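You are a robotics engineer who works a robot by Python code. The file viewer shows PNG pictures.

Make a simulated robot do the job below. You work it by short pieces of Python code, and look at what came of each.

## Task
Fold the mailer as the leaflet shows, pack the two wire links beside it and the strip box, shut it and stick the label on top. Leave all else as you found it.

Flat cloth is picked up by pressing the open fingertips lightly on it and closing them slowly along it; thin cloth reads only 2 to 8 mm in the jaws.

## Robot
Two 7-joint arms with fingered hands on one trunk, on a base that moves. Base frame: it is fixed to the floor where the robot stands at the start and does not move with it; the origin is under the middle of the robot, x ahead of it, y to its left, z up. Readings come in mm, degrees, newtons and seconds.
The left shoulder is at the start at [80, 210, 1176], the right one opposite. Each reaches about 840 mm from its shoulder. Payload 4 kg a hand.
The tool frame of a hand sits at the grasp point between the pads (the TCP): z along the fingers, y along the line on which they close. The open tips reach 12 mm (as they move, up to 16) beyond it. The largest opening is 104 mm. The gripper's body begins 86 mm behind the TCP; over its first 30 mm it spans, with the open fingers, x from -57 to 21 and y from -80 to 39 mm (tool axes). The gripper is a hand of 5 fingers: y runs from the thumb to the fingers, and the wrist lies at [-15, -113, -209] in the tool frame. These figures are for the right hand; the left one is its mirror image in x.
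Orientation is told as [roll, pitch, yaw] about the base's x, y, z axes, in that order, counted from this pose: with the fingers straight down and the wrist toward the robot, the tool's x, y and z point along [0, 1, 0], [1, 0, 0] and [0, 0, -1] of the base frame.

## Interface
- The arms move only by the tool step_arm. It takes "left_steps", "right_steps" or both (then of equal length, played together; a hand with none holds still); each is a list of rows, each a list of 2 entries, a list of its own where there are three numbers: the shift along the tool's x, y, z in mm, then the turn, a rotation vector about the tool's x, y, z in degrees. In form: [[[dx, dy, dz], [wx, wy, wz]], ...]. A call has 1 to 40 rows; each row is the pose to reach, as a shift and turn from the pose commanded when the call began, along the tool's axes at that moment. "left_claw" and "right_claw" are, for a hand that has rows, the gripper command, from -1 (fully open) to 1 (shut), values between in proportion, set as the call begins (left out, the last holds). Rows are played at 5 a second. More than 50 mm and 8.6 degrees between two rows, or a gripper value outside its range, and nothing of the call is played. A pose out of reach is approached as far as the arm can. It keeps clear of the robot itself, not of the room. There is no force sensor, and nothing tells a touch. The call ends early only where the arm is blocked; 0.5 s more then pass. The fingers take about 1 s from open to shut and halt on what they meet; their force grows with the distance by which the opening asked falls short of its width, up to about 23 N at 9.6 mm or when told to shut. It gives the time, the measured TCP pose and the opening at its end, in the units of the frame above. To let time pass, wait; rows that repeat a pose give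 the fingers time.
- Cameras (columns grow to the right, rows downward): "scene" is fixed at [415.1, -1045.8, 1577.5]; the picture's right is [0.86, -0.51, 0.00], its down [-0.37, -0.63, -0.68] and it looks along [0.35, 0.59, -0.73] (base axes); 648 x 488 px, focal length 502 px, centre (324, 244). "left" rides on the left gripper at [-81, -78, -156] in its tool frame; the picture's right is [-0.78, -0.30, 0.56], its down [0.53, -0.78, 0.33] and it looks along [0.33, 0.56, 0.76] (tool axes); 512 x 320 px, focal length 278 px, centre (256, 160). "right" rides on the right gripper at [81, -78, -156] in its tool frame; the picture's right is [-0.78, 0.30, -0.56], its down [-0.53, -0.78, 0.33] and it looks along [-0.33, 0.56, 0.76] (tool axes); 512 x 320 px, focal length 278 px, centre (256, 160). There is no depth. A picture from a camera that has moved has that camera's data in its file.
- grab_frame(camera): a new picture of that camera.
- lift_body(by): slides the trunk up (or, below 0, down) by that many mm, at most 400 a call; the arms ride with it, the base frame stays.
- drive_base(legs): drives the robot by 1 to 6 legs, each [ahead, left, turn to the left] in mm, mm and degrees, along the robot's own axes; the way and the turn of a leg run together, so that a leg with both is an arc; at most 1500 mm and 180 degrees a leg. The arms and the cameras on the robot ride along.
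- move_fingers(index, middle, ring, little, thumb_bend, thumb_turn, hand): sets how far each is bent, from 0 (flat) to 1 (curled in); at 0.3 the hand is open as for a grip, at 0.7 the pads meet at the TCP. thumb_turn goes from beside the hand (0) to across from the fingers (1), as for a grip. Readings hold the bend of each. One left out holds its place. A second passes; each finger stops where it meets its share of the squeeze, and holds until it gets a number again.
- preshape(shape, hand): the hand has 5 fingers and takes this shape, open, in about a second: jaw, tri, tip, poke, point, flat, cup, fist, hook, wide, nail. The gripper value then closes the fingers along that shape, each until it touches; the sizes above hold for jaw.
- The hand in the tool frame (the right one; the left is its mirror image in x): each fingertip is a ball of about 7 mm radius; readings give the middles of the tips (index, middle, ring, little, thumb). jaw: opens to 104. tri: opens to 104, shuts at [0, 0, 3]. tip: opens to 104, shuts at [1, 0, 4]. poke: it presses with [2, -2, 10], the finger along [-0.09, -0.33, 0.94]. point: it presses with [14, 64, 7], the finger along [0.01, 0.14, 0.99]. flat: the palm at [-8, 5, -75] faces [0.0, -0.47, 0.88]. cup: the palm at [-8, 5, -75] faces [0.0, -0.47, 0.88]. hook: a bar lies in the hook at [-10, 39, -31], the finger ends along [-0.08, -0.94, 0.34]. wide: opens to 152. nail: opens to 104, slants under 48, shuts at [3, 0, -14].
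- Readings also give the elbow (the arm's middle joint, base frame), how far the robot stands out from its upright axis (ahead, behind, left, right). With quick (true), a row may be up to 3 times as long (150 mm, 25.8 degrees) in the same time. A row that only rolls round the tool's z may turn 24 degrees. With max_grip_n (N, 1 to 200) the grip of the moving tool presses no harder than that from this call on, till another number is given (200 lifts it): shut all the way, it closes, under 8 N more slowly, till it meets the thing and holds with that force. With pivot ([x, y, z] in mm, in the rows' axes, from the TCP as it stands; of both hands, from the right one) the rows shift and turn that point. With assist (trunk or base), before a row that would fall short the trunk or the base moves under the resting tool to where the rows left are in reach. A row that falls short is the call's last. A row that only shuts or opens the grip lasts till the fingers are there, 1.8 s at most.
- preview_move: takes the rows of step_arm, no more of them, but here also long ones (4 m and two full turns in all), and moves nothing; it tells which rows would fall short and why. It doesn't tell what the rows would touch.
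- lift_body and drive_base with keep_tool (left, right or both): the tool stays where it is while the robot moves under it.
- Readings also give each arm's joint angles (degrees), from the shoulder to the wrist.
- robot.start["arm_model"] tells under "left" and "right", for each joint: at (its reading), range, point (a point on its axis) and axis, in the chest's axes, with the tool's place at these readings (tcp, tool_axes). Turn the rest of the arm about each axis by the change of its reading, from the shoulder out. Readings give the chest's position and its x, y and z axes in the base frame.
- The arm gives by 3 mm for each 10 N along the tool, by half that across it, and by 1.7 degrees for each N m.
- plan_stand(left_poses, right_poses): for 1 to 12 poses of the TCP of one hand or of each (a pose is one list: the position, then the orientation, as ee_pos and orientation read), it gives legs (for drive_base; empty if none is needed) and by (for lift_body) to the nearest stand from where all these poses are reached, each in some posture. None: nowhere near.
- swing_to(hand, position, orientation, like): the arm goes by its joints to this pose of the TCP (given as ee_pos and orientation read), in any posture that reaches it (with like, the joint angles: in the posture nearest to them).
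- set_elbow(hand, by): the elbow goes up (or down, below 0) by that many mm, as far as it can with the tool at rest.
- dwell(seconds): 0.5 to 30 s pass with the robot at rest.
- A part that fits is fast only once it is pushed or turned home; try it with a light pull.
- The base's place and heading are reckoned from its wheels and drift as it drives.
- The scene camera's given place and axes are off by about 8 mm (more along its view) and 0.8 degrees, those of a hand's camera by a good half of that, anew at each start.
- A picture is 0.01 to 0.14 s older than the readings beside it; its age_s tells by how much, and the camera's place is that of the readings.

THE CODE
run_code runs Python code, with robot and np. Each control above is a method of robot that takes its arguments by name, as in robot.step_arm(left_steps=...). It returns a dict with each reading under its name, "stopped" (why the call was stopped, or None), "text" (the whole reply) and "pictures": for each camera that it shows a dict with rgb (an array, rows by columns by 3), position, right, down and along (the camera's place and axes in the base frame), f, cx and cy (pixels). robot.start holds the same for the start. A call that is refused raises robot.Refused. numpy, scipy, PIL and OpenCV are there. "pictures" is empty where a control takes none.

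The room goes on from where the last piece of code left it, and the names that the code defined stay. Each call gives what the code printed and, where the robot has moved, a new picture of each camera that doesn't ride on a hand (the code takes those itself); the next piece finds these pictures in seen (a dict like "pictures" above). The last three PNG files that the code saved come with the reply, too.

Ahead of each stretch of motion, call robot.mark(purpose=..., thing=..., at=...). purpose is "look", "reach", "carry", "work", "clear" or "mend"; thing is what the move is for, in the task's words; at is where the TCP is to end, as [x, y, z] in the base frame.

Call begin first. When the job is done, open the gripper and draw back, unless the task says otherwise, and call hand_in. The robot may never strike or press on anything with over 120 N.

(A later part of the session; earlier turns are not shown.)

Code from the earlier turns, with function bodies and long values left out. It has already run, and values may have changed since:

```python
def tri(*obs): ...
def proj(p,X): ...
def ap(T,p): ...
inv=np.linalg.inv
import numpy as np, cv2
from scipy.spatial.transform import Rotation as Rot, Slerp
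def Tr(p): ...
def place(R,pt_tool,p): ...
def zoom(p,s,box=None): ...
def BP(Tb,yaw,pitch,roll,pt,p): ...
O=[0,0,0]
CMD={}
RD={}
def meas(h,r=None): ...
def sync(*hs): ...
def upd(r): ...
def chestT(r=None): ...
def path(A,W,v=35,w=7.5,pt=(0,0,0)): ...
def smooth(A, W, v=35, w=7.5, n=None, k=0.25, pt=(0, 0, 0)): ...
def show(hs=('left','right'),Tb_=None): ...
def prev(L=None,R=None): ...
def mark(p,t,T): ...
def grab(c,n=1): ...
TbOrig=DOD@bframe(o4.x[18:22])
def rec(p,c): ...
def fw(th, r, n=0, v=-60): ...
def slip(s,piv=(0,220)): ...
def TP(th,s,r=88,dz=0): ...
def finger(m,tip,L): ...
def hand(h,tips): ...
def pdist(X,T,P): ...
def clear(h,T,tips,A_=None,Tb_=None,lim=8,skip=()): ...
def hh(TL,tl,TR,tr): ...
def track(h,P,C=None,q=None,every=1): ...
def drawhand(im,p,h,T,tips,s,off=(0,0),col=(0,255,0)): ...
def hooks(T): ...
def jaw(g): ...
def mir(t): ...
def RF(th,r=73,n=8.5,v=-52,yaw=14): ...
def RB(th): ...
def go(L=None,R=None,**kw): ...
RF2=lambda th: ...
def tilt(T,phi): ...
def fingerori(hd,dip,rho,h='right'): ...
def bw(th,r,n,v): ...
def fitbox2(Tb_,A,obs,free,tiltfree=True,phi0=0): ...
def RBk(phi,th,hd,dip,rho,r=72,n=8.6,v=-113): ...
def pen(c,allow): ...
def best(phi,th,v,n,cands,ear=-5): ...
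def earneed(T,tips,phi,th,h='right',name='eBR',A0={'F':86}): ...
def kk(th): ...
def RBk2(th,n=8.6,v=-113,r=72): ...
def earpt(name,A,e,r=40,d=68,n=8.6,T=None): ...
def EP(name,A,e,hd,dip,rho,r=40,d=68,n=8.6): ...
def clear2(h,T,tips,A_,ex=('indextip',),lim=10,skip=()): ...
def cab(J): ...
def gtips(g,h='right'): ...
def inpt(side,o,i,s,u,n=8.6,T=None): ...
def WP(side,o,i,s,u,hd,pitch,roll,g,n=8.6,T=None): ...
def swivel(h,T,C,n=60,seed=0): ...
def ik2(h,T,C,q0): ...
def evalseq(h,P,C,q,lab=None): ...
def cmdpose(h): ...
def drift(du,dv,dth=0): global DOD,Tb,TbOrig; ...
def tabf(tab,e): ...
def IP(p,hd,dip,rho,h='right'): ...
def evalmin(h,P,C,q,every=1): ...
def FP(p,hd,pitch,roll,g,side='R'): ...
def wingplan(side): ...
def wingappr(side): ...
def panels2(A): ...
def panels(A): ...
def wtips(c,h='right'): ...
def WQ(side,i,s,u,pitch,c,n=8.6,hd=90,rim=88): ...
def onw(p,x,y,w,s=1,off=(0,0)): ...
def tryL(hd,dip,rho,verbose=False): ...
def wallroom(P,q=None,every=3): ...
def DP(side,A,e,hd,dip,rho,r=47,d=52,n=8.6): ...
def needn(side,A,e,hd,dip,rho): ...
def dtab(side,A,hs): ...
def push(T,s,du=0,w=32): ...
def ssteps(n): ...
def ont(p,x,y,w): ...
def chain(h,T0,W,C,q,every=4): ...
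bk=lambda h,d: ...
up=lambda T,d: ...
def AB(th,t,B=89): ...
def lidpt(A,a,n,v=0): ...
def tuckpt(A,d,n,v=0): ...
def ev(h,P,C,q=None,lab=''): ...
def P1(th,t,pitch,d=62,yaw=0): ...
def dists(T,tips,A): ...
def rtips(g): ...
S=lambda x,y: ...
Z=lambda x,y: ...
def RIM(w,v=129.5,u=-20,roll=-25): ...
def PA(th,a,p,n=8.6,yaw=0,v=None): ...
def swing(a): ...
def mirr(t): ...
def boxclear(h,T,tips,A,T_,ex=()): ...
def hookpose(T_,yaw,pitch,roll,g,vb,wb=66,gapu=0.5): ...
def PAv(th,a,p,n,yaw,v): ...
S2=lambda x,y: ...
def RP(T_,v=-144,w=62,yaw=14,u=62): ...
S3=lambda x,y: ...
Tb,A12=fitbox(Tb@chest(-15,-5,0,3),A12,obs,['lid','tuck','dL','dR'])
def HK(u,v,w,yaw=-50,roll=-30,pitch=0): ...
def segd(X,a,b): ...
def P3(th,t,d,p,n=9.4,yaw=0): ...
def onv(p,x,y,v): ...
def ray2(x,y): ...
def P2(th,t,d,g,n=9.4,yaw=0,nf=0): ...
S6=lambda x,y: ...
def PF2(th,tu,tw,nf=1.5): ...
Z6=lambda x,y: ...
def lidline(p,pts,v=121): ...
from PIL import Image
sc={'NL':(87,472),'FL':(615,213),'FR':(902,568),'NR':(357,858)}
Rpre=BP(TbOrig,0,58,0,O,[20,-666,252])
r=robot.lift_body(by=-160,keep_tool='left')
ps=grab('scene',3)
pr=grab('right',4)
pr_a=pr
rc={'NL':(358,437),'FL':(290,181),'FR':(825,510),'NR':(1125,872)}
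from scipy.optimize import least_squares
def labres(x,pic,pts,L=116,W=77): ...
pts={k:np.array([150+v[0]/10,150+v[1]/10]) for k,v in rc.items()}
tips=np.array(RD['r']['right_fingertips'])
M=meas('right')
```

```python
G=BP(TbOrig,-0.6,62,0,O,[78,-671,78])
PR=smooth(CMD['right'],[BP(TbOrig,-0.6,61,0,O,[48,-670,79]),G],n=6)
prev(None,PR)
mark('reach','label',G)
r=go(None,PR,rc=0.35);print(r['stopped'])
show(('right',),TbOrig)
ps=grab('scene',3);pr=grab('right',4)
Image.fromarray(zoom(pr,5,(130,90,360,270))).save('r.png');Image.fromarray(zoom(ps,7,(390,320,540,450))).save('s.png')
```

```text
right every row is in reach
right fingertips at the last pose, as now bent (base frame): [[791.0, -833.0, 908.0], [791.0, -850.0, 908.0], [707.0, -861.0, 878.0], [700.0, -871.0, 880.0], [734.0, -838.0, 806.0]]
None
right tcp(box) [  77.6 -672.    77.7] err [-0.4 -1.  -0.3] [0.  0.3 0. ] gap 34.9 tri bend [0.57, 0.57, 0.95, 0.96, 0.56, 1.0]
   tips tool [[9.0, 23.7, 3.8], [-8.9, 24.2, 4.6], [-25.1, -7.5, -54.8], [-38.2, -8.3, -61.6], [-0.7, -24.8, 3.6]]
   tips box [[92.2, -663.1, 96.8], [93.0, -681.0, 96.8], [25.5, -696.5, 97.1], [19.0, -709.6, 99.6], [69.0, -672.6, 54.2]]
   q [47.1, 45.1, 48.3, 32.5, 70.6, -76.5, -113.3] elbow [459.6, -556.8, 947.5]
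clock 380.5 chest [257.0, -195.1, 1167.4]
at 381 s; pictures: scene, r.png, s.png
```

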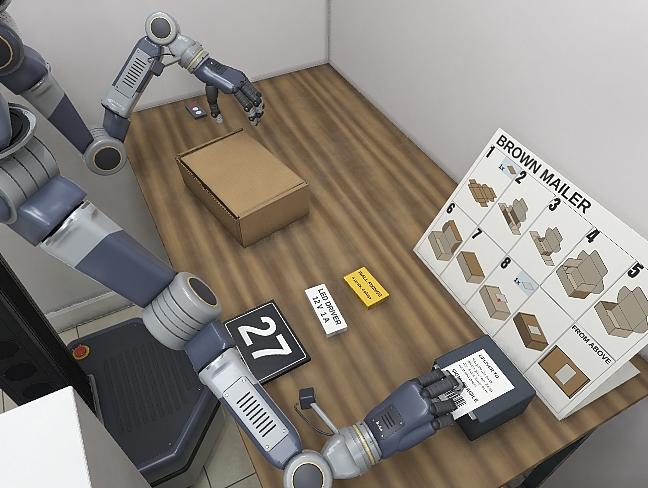

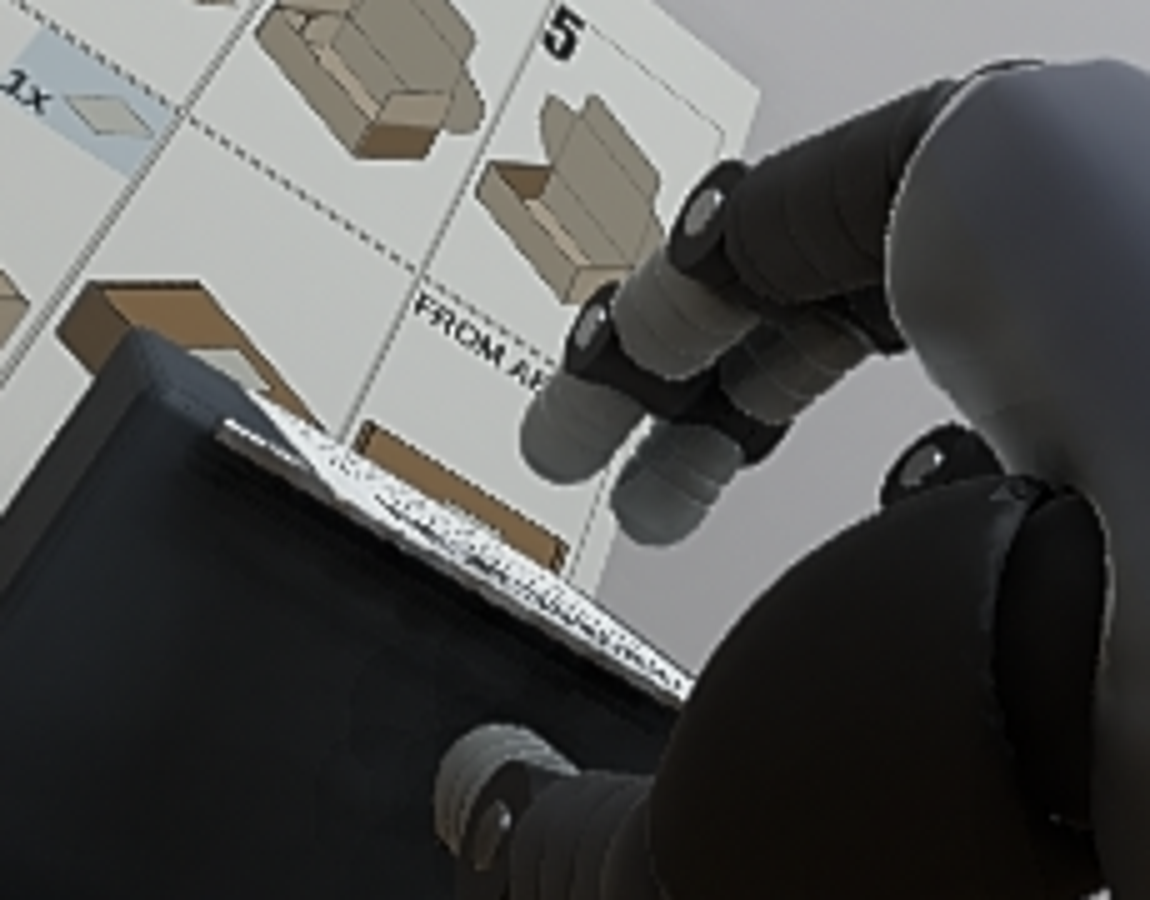

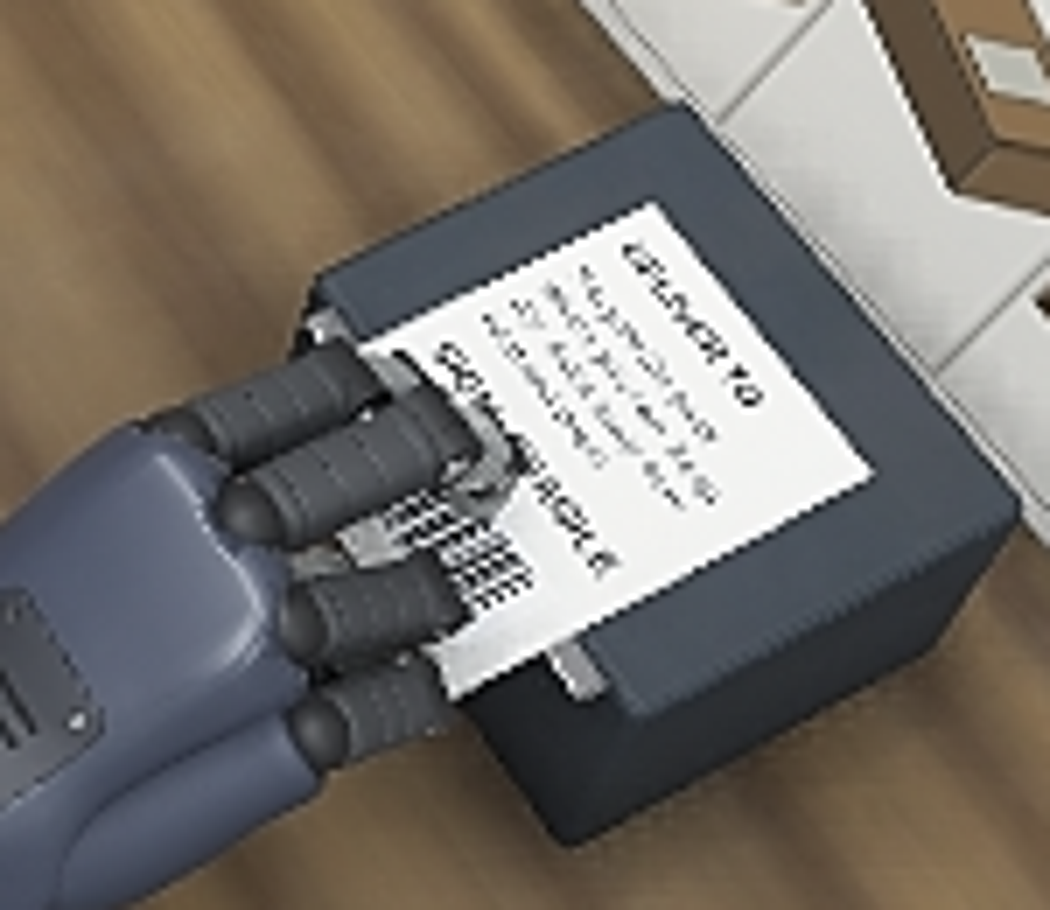

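```python
Image.fromarray(zoom(pr,16,(165,160,225,205))).save('r.png')
for pp in((198,189.6),(197,189.2),(199,190)):
    x,e=tri((pr_a,185.8,193.7),(pr,*pp));print(ap(inv(TbOrig),x).round(1),e)
    x,e=tri((ps,415+sc['NL'][0]/9,325+sc['NL'][1]/9),(pr,*pp));print('  ',ap(inv(TbOrig),x).round(1),e)
tips=np.array(RD['r']['right_fingertips']);M=meas('right')
print([np.round((np.array(proj(pr,ap(M,t))).ravel()[:2]-[130,90])*5) for t in tips])
print([np.round((np.array(proj(ps,ap(M,t))).ravel()[:2]-[390,320])*7) for t in tips])
```

```text
[  62.4 -632.2   77.5] [0.3, 0.3]
   [  64.2 -632.4   77.4] [0.5, 0.5]
[  65.2 -632.5   77.1] [0.0, 0.0]
   [  64.4 -632.1   77.2] [0.3, 0.3]
[  59.4 -631.8   77.9] [0.5, 0.5]
   [  64.  -632.7   77.7] [0.7, 0.7]
[array([565., 448.]), array([661., 510.]), array([1027.,  709.]), array([1163.,  764.]), array([502., 812.])]
[array([444., 422.]), array([498., 489.]), array([283., 690.]), array([296., 754.]), array([349., 592.])]
at 381 s; pictures: r.png
```

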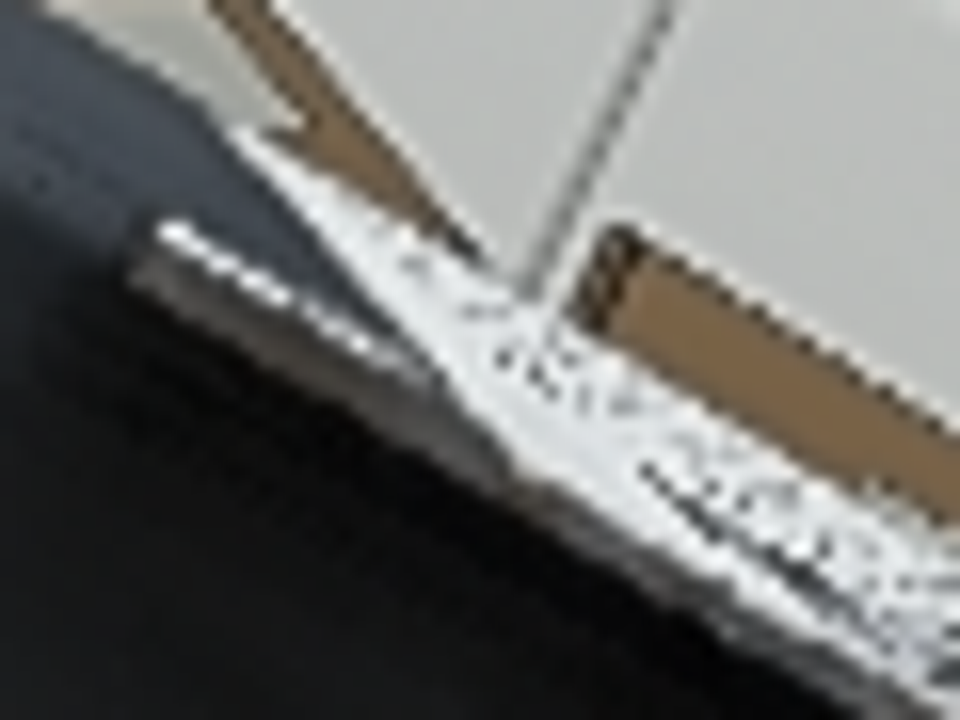

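```python
mark('reach','label',G)
r=go(None,[G,G,G],rc=1,max_grip_n=10);print(r['stopped'])
show(('right',),TbOrig)
ps=grab('scene',3);pr=grab('right',4)
Image.fromarray(zoom(pr,5,(130,90,360,270))).save('r.png');Image.fromarray(zoom(ps,7,(390,320,540,450))).save('s.png')
```

```text
None
right tcp(box) [  78.9 -670.7   80.5] err [0.9 0.3 2.5] [-0.1 -0.1 -0.2] gap 1.5 tri bend [0.71, 0.71, 0.98, 1.0, 0.67, 1.0]
   tips tool [[9.0, 4.5, 4.1], [-9.2, 5.0, 4.6], [-24.9, -6.9, -60.0], [-36.1, -8.0, -66.3], [1.3, -10.1, 2.0]]
   tips box [[84.7, -661.8, 82.5], [85.2, -680.0, 82.8], [22.3, -694.8, 102.5], [16.1, -705.9, 104.5], [75.9, -669.4, 70.6]]
   q [47.1, 45.2, 48.4, 32.1, 70.9, -76.6, -113.7] elbow [464.5, -556.7, 945.7]
clock 383.0 chest [256.8, -194.8, 1167.5]
at 383 s; pictures: scene, r.png, s.png
```

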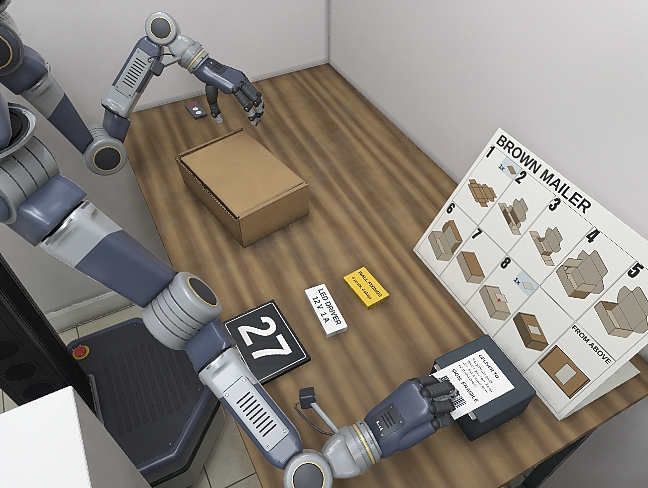

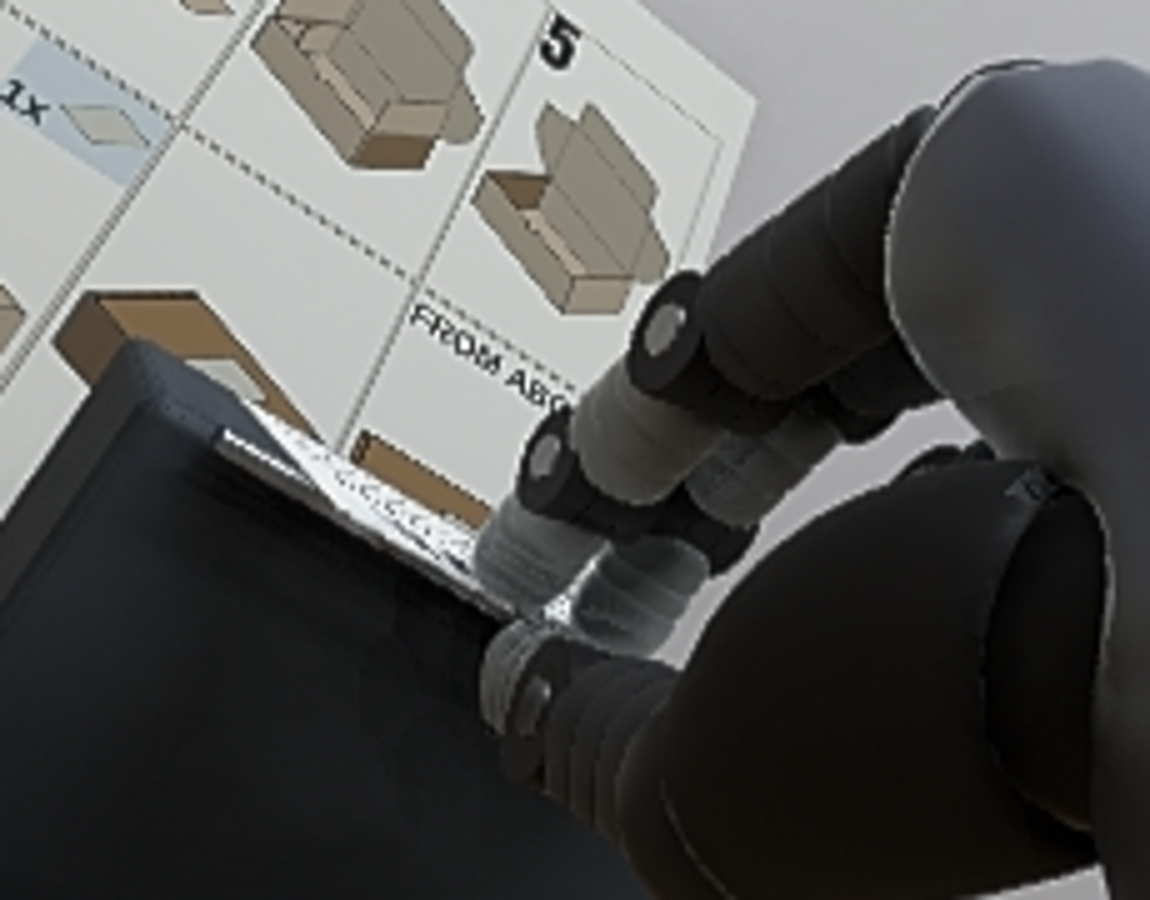

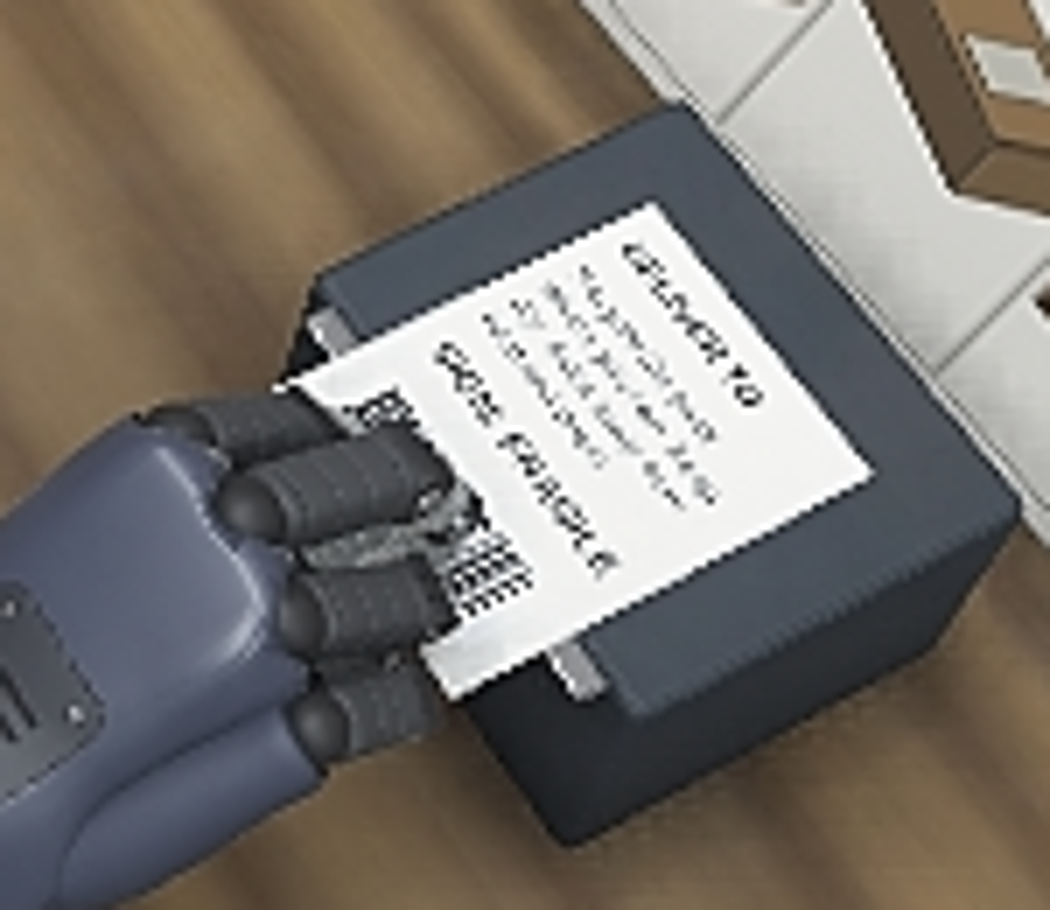

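```python
def GP(u,w,v=-671,pit=62,yaw=-0.6): return BP(TbOrig,yaw,pit,0,O,[u,v,w])
mark('carry','label',GP(74,104))
r=go(None,[GP(78,82),GP(77.5,88),GP(76,96),GP(74,104)]);print(r['stopped'])
show(('right',),TbOrig)
ps=grab('scene',3);pr=grab('right',4)
Image.fromarray(zoom(pr,5,(130,110,360,290))).save('r.png');Image.fromarray(zoom(ps,7,(390,320,540,450))).save('s.png')
```

```text
None
right tcp(box) [  74.  -670.9  103. ] err [-0.   0.1 -1. ] [0.  0.1 0.1] gap 0.6 tri bend [0.71, 0.71, 1.0, 1.0, 0.68, 1.0]
   tips tool [[8.5, 4.1, 2.9], [-8.8, 3.8, 2.4], [-24.8, -5.3, -64.4], [-37.2, -4.6, -71.6], [-0.4, -8.4, 1.8]]
   tips box [[78.6, -662.4, 105.3], [77.8, -679.7, 105.2], [14.5, -695.2, 128.7], [8.3, -707.5, 132.7], [71.6, -671.3, 94.7]]
   q [44.5, 44.1, 48.2, 40.1, 70.6, -77.0, -107.3] elbow [467.2, -546.3, 942.8]
clock 384.2 chest [257.0, -195.0, 1167.4]
at 384 s; pictures: scene, r.png, s.png
```

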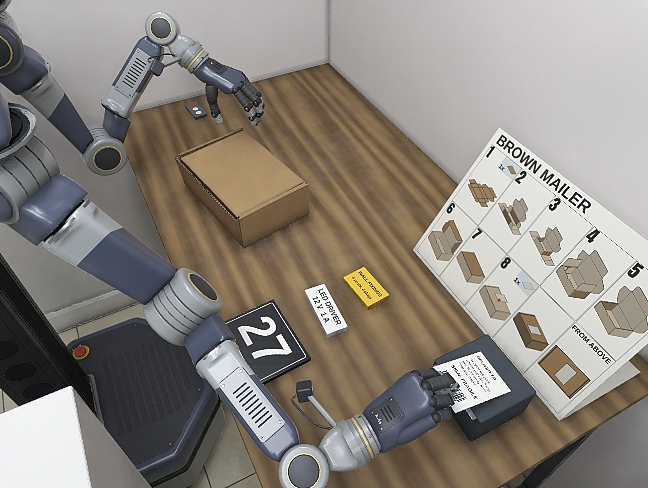

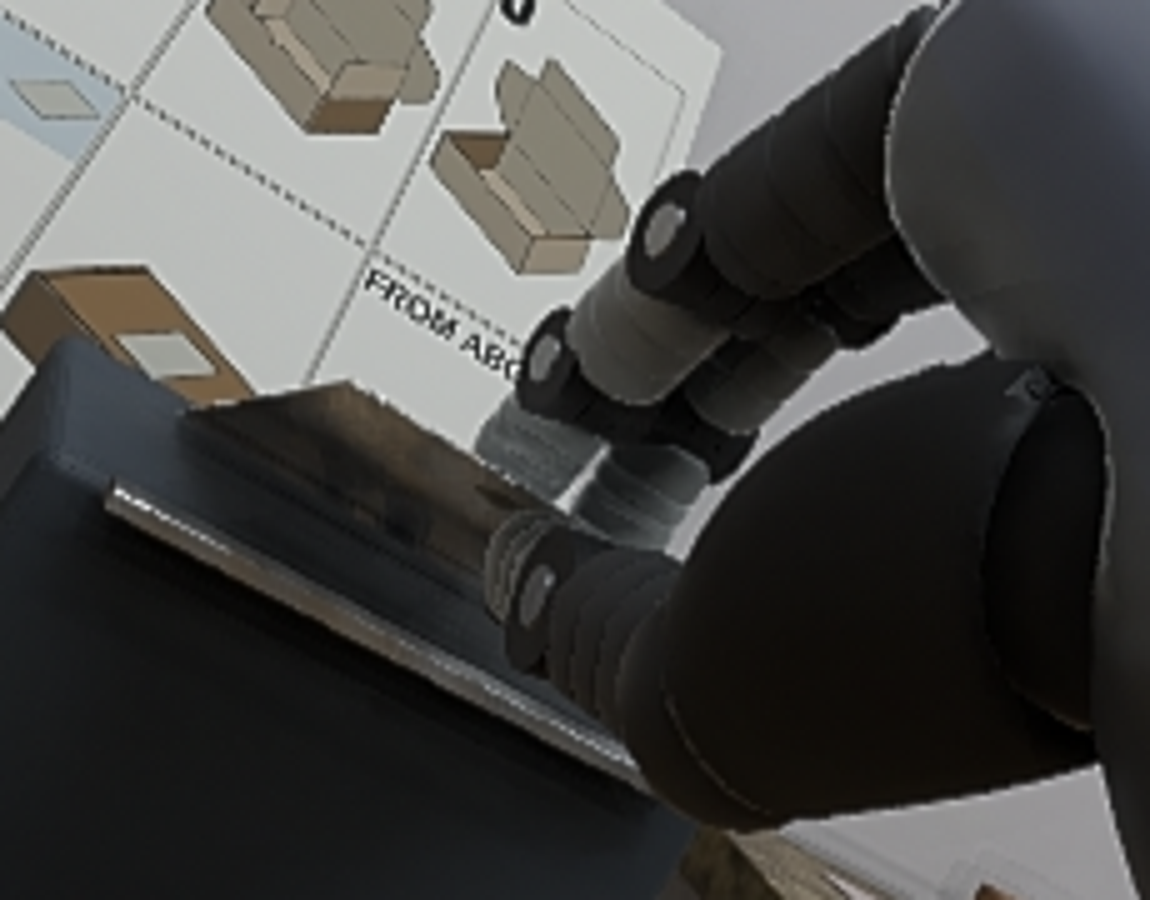

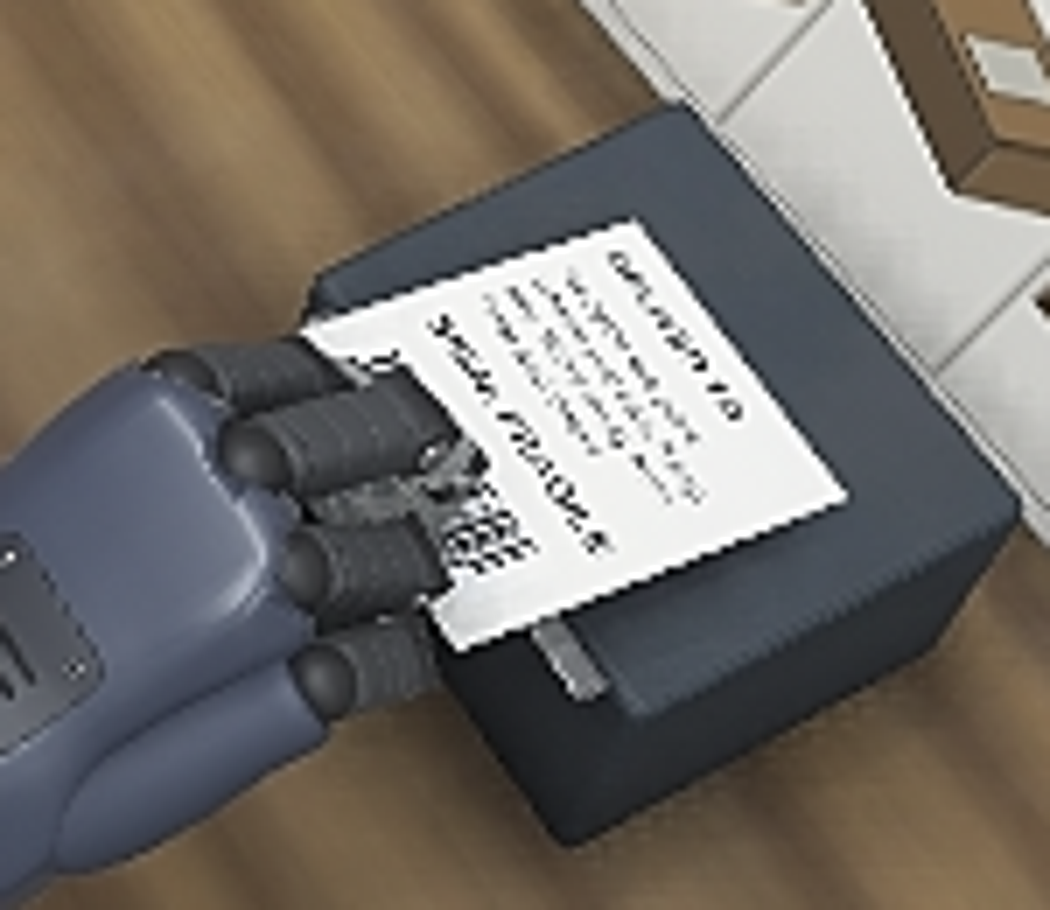

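```python
Mid=BP(TbOrig,5,64,0,O,[95,-215,195])
PR=smooth(CMD['right'],[GP(68,145),GP(66,185,-650),GP(85,198,-430,63,2),Mid],v=34)
print(len(PR));prev(None,PR)
q=evalmin('right',PR,chestT(),np.array(RD['r']['right_joint angles']),3)
C2=chestT()@Tr([-150,0,0]);D=Tr(C2[:3,3]-chestT()[:3,3])
P2_=path(D@Mid,[BP(Tb,0,66,0,O,[-48,-20,185]),BP(Tb,0,70,0,O,[-48,-20,122]),BP(Tb,0,70,0,O,[-100,-20,122])])
q2=evalmin('right',P2_,C2,q,1)
tR_=RD['r']['right_fingertips'];tL_=RD['r']['left_fingertips']
print(hh(CMD['left'],tL_,Mid,tR_),hh(CMD['left'],tL_,D@Mid,tR_),hh(CMD['left'],tL_,BP(Tb,0,66,0,O,[-48,-20,185]),tR_))
print(robot.start['arm_model']['right'])
```

```text
16
right every row is in reach
right fingertips at the last pose, as now bent (base frame): [[808.0, -377.0, 978.0], [808.0, -394.0, 978.0], [744.0, -412.0, 1000.0], [739.0, -424.0, 1003.0], [802.0, -385.0, 968.0]]
   0 e 0 [  42.   44.   48.   47.   70.  -77. -101.] elb [ 469. -541.  942.] wr [ 514. -837.  914.] room 133
   3 e 0 [ 28.  35.  49.  73.  72. -74. -86.] elb [ 465. -479.  913.] wr [ 519. -770.  963.] room 152
   6 e 0 [ 10.  21.  50.  90.  78. -62. -80.] elb [ 417. -416.  882.] wr [ 533. -679.  969.] room 150
   9 e 0 [ -6.   7.  45. 101.  82. -41. -77.] elb [ 341. -393.  868.] wr [ 546. -589.  970.] room 144
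   12 e 0 [-17.  -3.  33. 108.  79. -20. -73.] elb [ 289. -405.  869.] wr [ 557. -498.  968.] room 139
   15 e 0 [  3.  -4.  -6. 108.  26.  -4. -26.] elb [ 283. -406.  869.] wr [ 568. -408.  965.] room 143
   0 e 0 [ 47.  -5. -54. 107.  11.  -3. -16.] elb [ 133. -378.  870.] wr [ 420. -371.  961.] room 168
   1 e 0 [ 65.  -9. -74. 105.   9.  -1. -18.] elb [ 134. -356.  873.] wr [ 422. -343.  958.] room 183
   2 e 0 [ 72. -13. -83. 103.   6.   1. -20.] elb [ 134. -335.  876.] wr [ 424. -316.  954.] room 195
   3 e 0 [ 75. -17. -88. 101.   4.   3. -22.] elb [ 134. -315.  881.] wr [ 426. -288.  950.] room 207
   4 e 0 [ 78. -21. -93.  97.   3.   6. -24.] elb [ 136. -297.  887.] wr [ 428. -261.  946.] room 215
   5 e 0 [ 75. -17. -91.  91.   4.  15. -22.] elb [ 134. -315.  881.] wr [ 429. -261.  907.] room 207
   6 e 0 [ 75. -15. -91.  84.   4.  24. -20.] elb [ 137. -329.  877.] wr [ 430. -261.  867.] room 199
   7 e 0 [ 58. -17. -74.  88.   1.  25. -18.] elb [ 111. -328.  882.] wr [ 404. -264.  867.] room 199
   8 e 0 [ 45. -20. -61.  92.  -3.  26. -15.] elb [  84. -326.  889.] wr [ 378. -266.  867.] room 202
(211, 'index', 'cam') (250, 'cam', 'cam') (124, 'index', 'indextip')
{'at': [51.3, 40.55, -17.06, 114.12, 34.88, -115.14, -9.07], 'range': [[-107.0, 107.0], [-66.0, 124.0], [-147.0, 147.0], [2.0, 147.0], [-164.0, 164.0], [-115.0, 115.0], [-172.0, 172.0]], 'point': [[77.4, -208.9, 70.4], [77.6, -208.9, 0.4], [114.3, -254.7, -67.8], [186.3, -353.7, -239.6], [217.1, -354.9, -146.5], [310.0, -383.9, 32.8], [352.3, -383.9, -23.0]], 'axis': [[0.0021, -0.0009, -1.0], [-0.7804, -0.6253, -0.0011], [0.408, -0.508, -0.7586], [-0.6071, -0.7716, 0.1902], [0.4556, -0.1419, 0.8788], [-0.1257, -0.9876, -0.0943], [0.6042, -0.0008, -0.7968]], 'slides': [False, False, False, False, False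, False, False], 'tcp': [424.1, -369.1, -176.1], 'tool_axes': [[0.0001, 1.0, -0.0009], [1.0, -0.0001, 0.003], [0.003, -0.0009, -1.0]]}
at 384 s; pictures: scene
```

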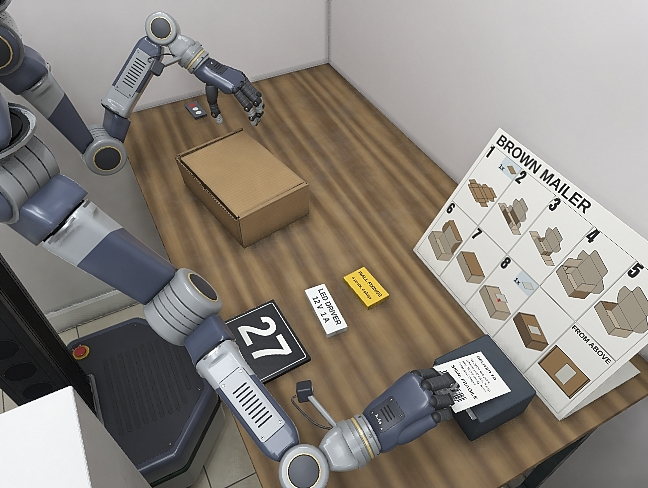

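```python
mark('carry','label',Mid)
r=go(None,PR);print(r['stopped'])
show(('right',),TbOrig)
ps=grab('scene',4);pr=grab('right',4);pl=grab('left',3)
Image.fromarray(zoom(pr,2)).save('r.png');Image.fromarray(zoom(ps,6,(260,100,440,260))).save('s.png');Image.fromarray(zoom(pl,2)).save('l.png')
```

```text
None
right tcp(box) [  93.8 -214.2  196.7] err [-1.2  0.8  1.7] [ 0.2 -0.2  0.5] gap 0.0 tri bend [0.71, 0.71, 1.0, 1.0, 0.68, 1.0]
   tips tool [[9.5, 3.4, 4.0], [-9.9, 2.9, 3.6], [-25.2, -5.0, -66.6], [-37.2, -4.6, -71.6], [-0.4, -8.4, 1.8]]
   tips box [[98.0, -204.3, 198.0], [99.3, -223.6, 197.7], [34.4, -245.3, 221.1], [31.2, -257.6, 223.6], [91.8, -214.8, 188.4]]
   q [-2.6, -4.0, -1.1, 108.9, 25.8, -4.0, -25.4] elbow [279.8, -405.8, 868.1]
clock 388.0 chest [256.7, -194.0, 1167.1]
at 388 s; pictures: scene, r.png, s.png, l.png
```

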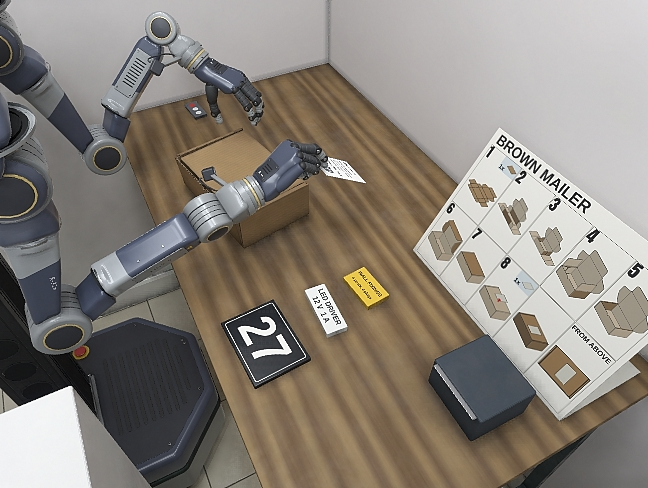

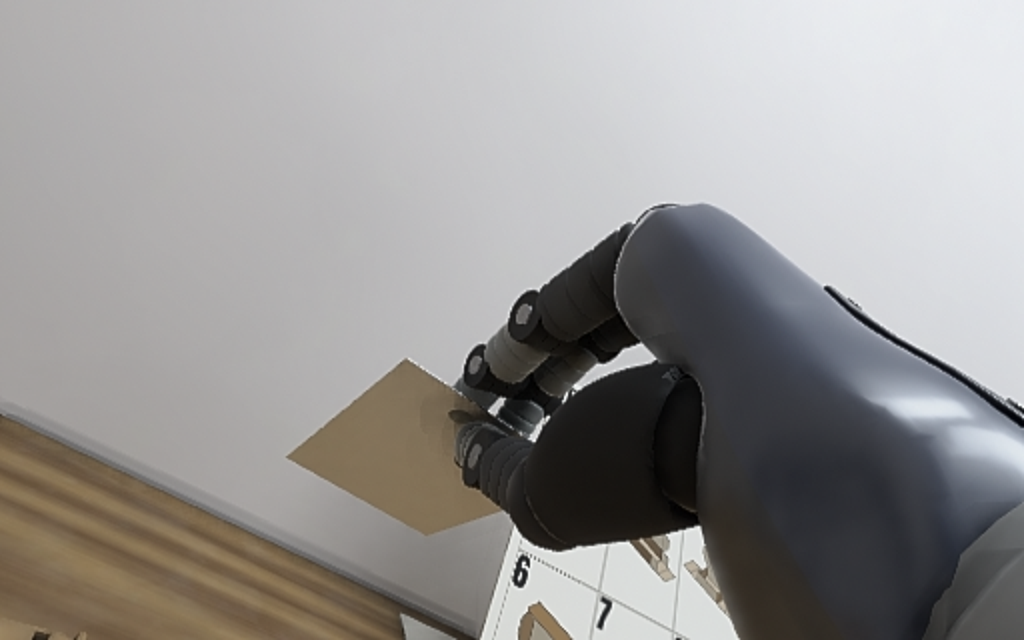

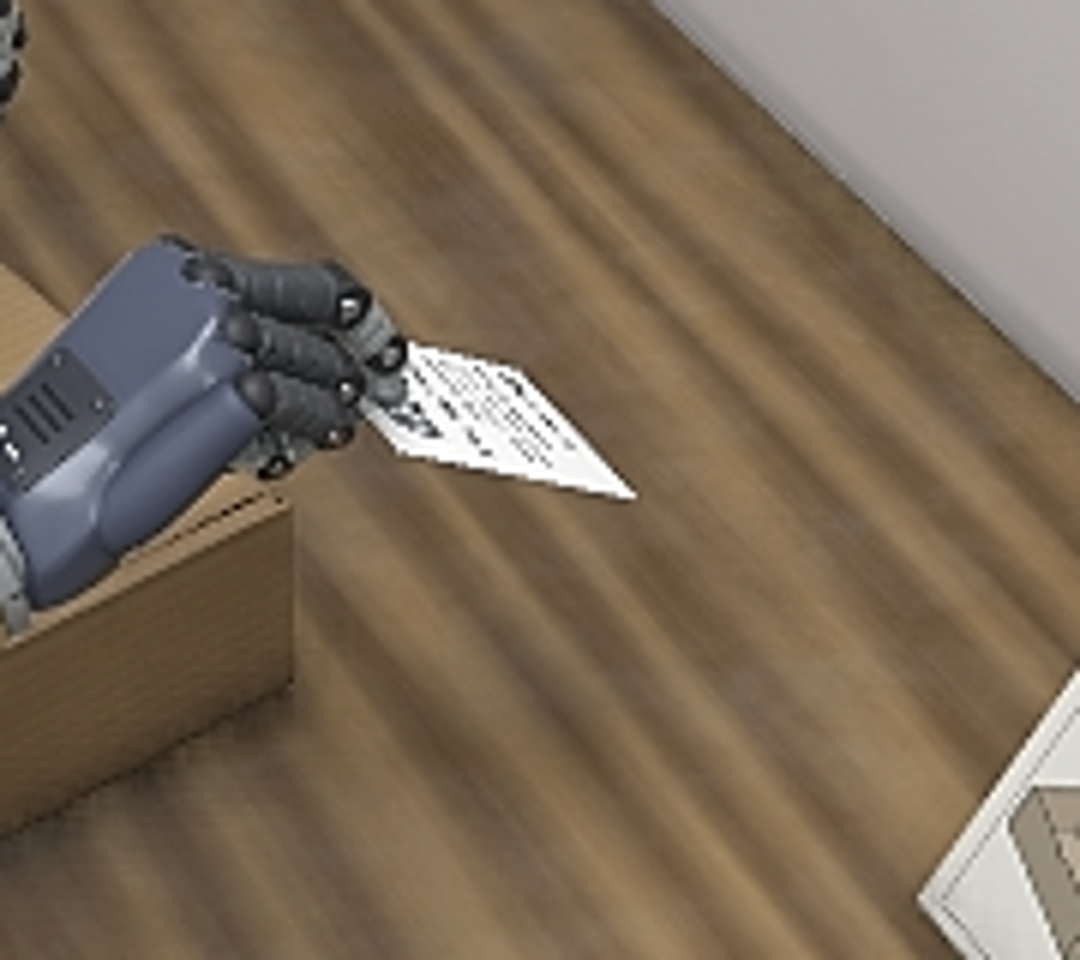

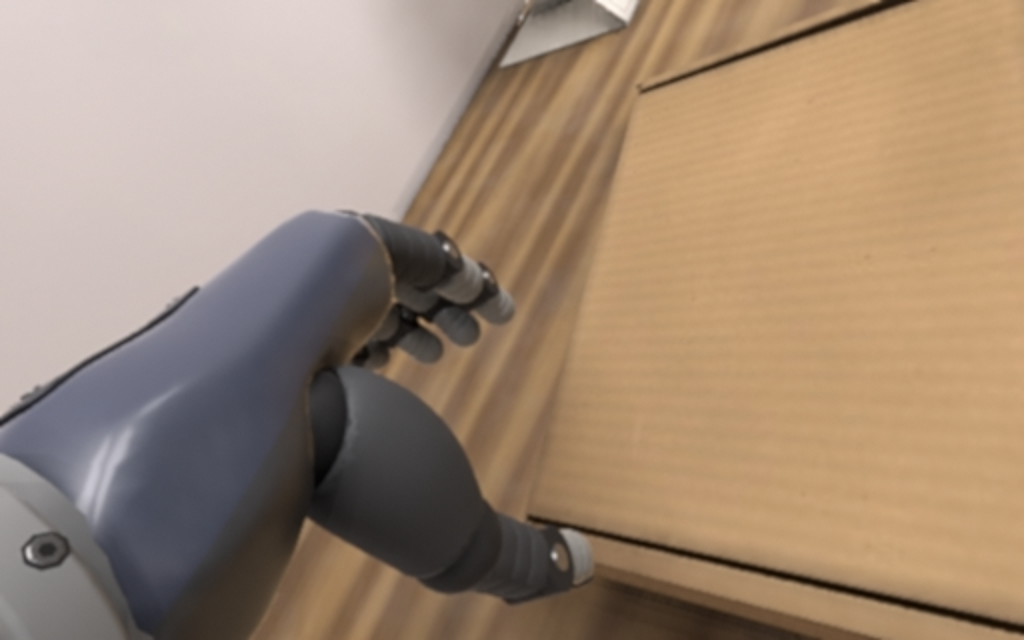

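```python
LAB={'NL':(0,38.5,0),'FL':(116,38.5,0),'FR':(116,-38.5,0),'NR':(0,-38.5,0)}
def fitlab(obs,T0):
    def f(x):
        T=T0@place(Rot.from_rotvec(np.radians(x[3:])).as_matrix(),O,x[:3])
        return np.concatenate([np.array(proj(p,ap(T,np.array(LAB[k],float)))).ravel()[:2]-[a,b] for p,k,a,b in obs]+[x*1e-3]),T
    s=least_squares(lambda x:f(x)[0],np.zeros(6));return f(s.x)[1],s.fun[:-6].round(1)
M=meas('right')
L0=np.eye(4);L0[:3,:3]=np.array([[0,0,1],[1,0,0],[0,1,0]]).T;L0[:3,3]=[0,0,-10]
TL_,e=fitlab([(pr,'NL',203,179),(pr,'FL',143.5,228.5),(pr,'FR',213,267.5),(ps,'FL',260+520/6,100+366/6),(ps,'FR',260+637/6,100+497/6),(ps,'NR',260+400/6,100+453/6)],M@L0)
Lt=inv(M)@TL_;print(e);print({k:ap(Lt,np.array(v,float)).round(1) for k,v in LAB.items()})
TL2,e=fitlab([(pr,'NL',203,179),(pr,'FL',143.5,228.5),(pr,'FR',213,267.5)],TL_)
print({k:ap(inv(M)@TL2,np.array(v,float)).round(1) for k,v in LAB.items()})
mark('carry','label',Tr(chestT()[:3,0]*-150)@Mid)
r=robot.drive_base(legs=[[-150,0,0]],keep_tool='left');upd(r);print(r['stopped'])
sync()
for h in('left','right'):
    T,e=cmdpose(h);CMD[h]=T;print(h,e)
show()
ps=grab('scene',6);pr=grab('right',4);pl=grab('left',3)
Image.fromarray(zoom(pr,2)).save('r.png');Image.fromarray(zoom(ps,6,(160,100,340,260))).save('s.png');Image.fromarray(zoom(pl,2)).save('l.png')
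```

```text
[ 0.1 -0.2 -1.3 -0.7  1.   0.1  0.1  0.7  1.   0.5 -0.1  0.7]
{'NL': array([38.4,  0.7, -9.7]), 'FL': array([ 37.3, -12.3, 105.5]), 'FR': array([-39.6, -16. , 104.4]), 'NR': array([-38.5,  -3. , -10.9])}
{'NL': array([36.1,  4.8, -1.2]), 'FL': array([ 34.8, -10.4, 113.8]), 'FR': array([-42.1, -14.6, 112.3]), 'NR': array([-40.7,   0.6,  -2.7])}
None
left 0.9259422920090401
right 0.9272036667972543
left tcp(box) [ 54.6 101.1 141.8] err [-0.4 -1.5 -0.4] [0.  0.1 0.1] gap 79.0 wide bend [0.4, 0.39, 0.4, 0.4, 0.4, 0.98]
   tips tool [[-6.8, 46.3, 3.9], [11.7, 46.7, 3.9], [27.7, 46.6, 0.5], [43.5, 48.0, -14.6], [-0.1, -48.1, 3.3]]
   tips box [[75.4, 59.5, 147.7], [90.8, 69.7, 147.8], [103.5, 79.6, 151.1], [115.4, 90.1, 166.2], [28.0, 139.1, 128.5]]
   q [2.4, 47.4, 5.5, 69.9, 33.2, -84.1, -46.3] elbow [401.3, 16.2, 950.7]
right tcp(box) [ -74.  -171.2  196.9] err [ 0.3 -0.6  0.4] [-0.1  0.3 -0.2] gap 0.0 tri bend [0.71, 0.71, 1.0, 1.0, 0.68, 1.0]
   tips tool [[8.0, 2.7, 3.8], [-10.6, 1.4, 3.0], [-25.2, -5.0, -66.6], [-37.2, -4.6, -71.6], [-0.4, -8.4, 1.8]]
   tips box [[-68.8, -163.6, 197.7], [-71.4, -182.0, 196.8], [-137.7, -191.8, 221.5], [-142.9, -203.4, 224.0], [-76.0, -171.4, 188.6]]
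   q [1.7, -4.0, -5.5, 109.1, 20.4, -4.2, -20.2] elbow [128.4, -393.6, 870.7]
clock 391.7 chest [105.4, -183.0, 1166.8]
at 392 s; pictures: scene, r.png, s.png, l.png
```

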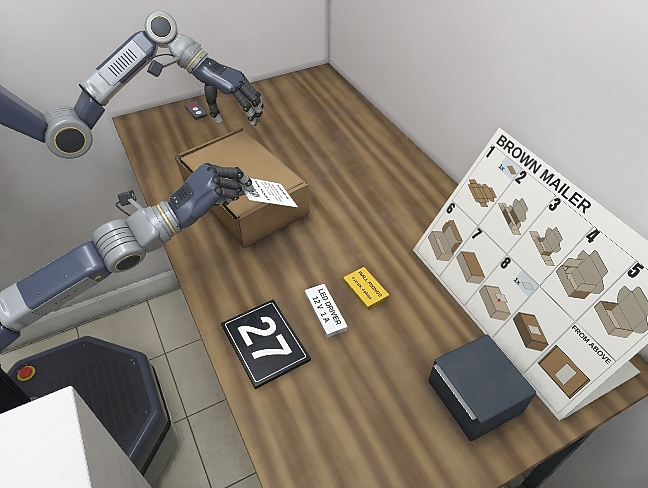

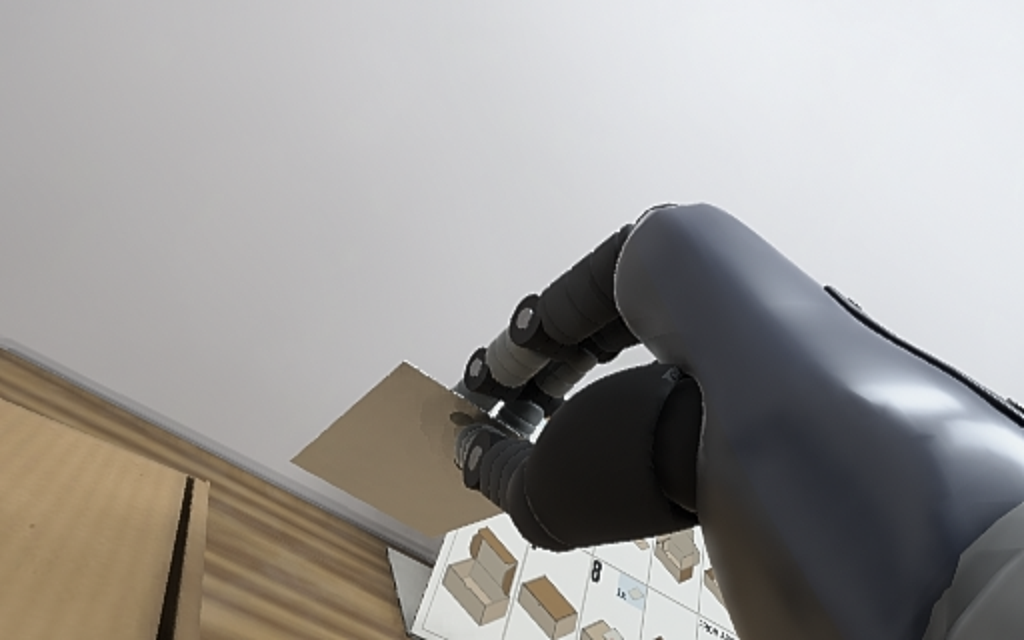

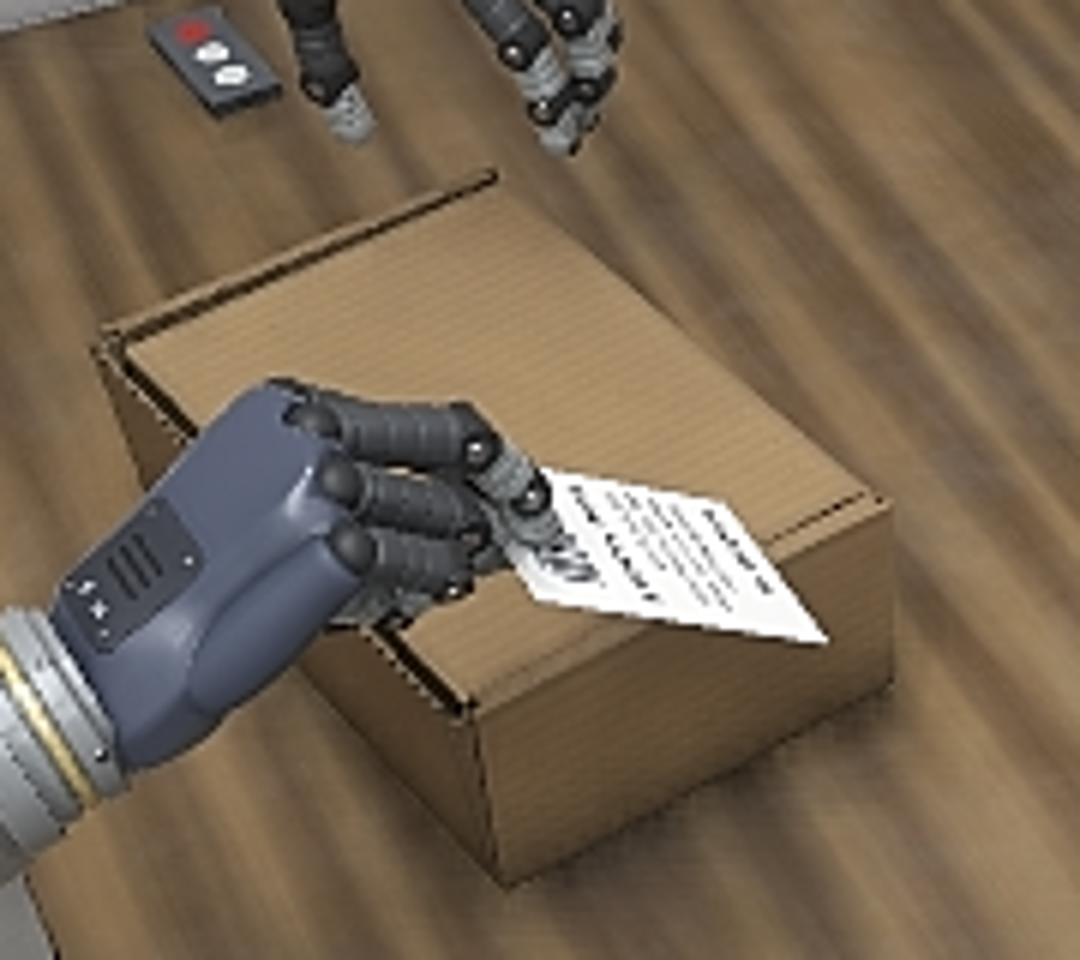

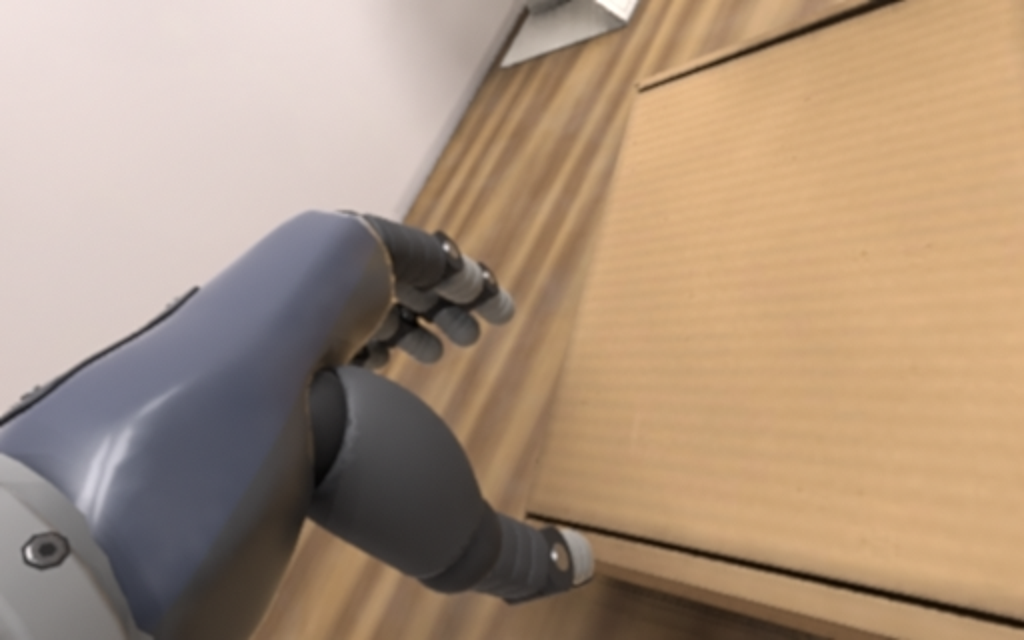

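```python
M=meas('right')
TL_,e=fitlab([(pr,'NL',202,180.5),(pr,'FL',145.5,230.7),(pr,'FR',216,269.5),(ps,'FL',160+720/6,100+502/6),(ps,'FR',160+828/6,100+643/6),(ps,'NR',160+535/6,100+597/6)],M@Lt)
Lt=inv(M)@TL_;print(e);print({k:ap(Lt,np.array(v,float)).round(1) for k,v in LAB.items()})
for nm,(x,y,w) in {'BRtop':(893,500,89.5),'FRtop':(477,712,89.5),'FRbot':(510,888,0),'BRbot':(893,685,0),'BLtop':(490,168,89.5),'FLtop':(102,330,89.5),'lidFL':(126,345,89.5),'lidBL':(497,182,89.5)}.items():
    print(nm,onw(ps,x,y,w,6,(160,100)))
print('left cam lidBR',onw(pl,641,93,89.5,2),'rimBR',onw(pl,638,84,89.5,2),'lidBL',onw(pl,528,513,89.5,2),'lid L edge',onw(pl,1024,622,89.5,2),'lid R edge',onw(pl,905,2,89.5,2))
print('right cam lidBR',onw(pr,188,475,89.5,2),'rimBR',onw(pr,210,482,89.5,2),'hinge',onw(pr,0,398,89.5,2),'lid R edge',onw(pr,158,638,89.5,2))
x,e=tri((pl,641/2,93/2),(pr,188/2,475/2));print(ap(inv(Tb),x).round(1),e)
x,e=tri((ps,160+862/6,100+491/6),(pr,188/2,475/2));print(ap(inv(Tb),x).round(1),e)
x,e=tri((ps,160+862/6,100+491/6),(pl,641/2,93/2));print(ap(inv(Tb),x).round(1),e)
x,e=tri((ps,160+497/6,100+182/6),(pl,528/2,513/2));print(ap(inv(Tb),x).round(1),e)
```

```text
[ 0.1 -0.5 -1.4 -0.2  1.  -0.5  0.8  0.7  0.6  0.6 -0.2  1.6]
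{'NL': array([ 38.8,  -1.4, -10.3]), 'FL': array([ 35.2, -14.7, 104.9]), 'FR': array([-41.7, -17.5, 102.1]), 'NR': array([-38.1,  -4.1, -13. ])}
BRtop [  95.9 -127.1   89.5]
FRtop [ -80.3 -132.2   89.5]
FRbot [ -79. -132.    0.]
BRbot [  92.5 -128.9    0. ]
BLtop [ 84.7 139.5  89.5]
FLtop [-89.6 135.1  89.5]
lidFL [-86.3 121.1  89.5]
lidBL [ 82.  129.3  89.5]
left cam lidBR [  90.2 -121.8   89.5] rimBR [  94.6 -131.3   89.5] lidBL [ 83.3 126.9  89.5] lid L edge [-71.1 122.2  89.5] lid R edge [ -40.2 -120.9   89.5]
right cam lidBR [  98.8 -120.6   89.5] rimBR [ 102.  -132.7   89.5] hinge [ 96.8 -31.5  89.5] lid R edge [ -45.1 -123.8   89.5]
[  88.5 -119.2   92.2] [0.7, 0.7]
[  87.6 -119.5   93. ] [0.2, 0.2]
[  88.2 -118.6   91.8] [0.0, 0.0]
[ 81.2 127.1  91.4] [0.4, 0.4]
at 392 s; pictures: none, as the robot has not moved
```

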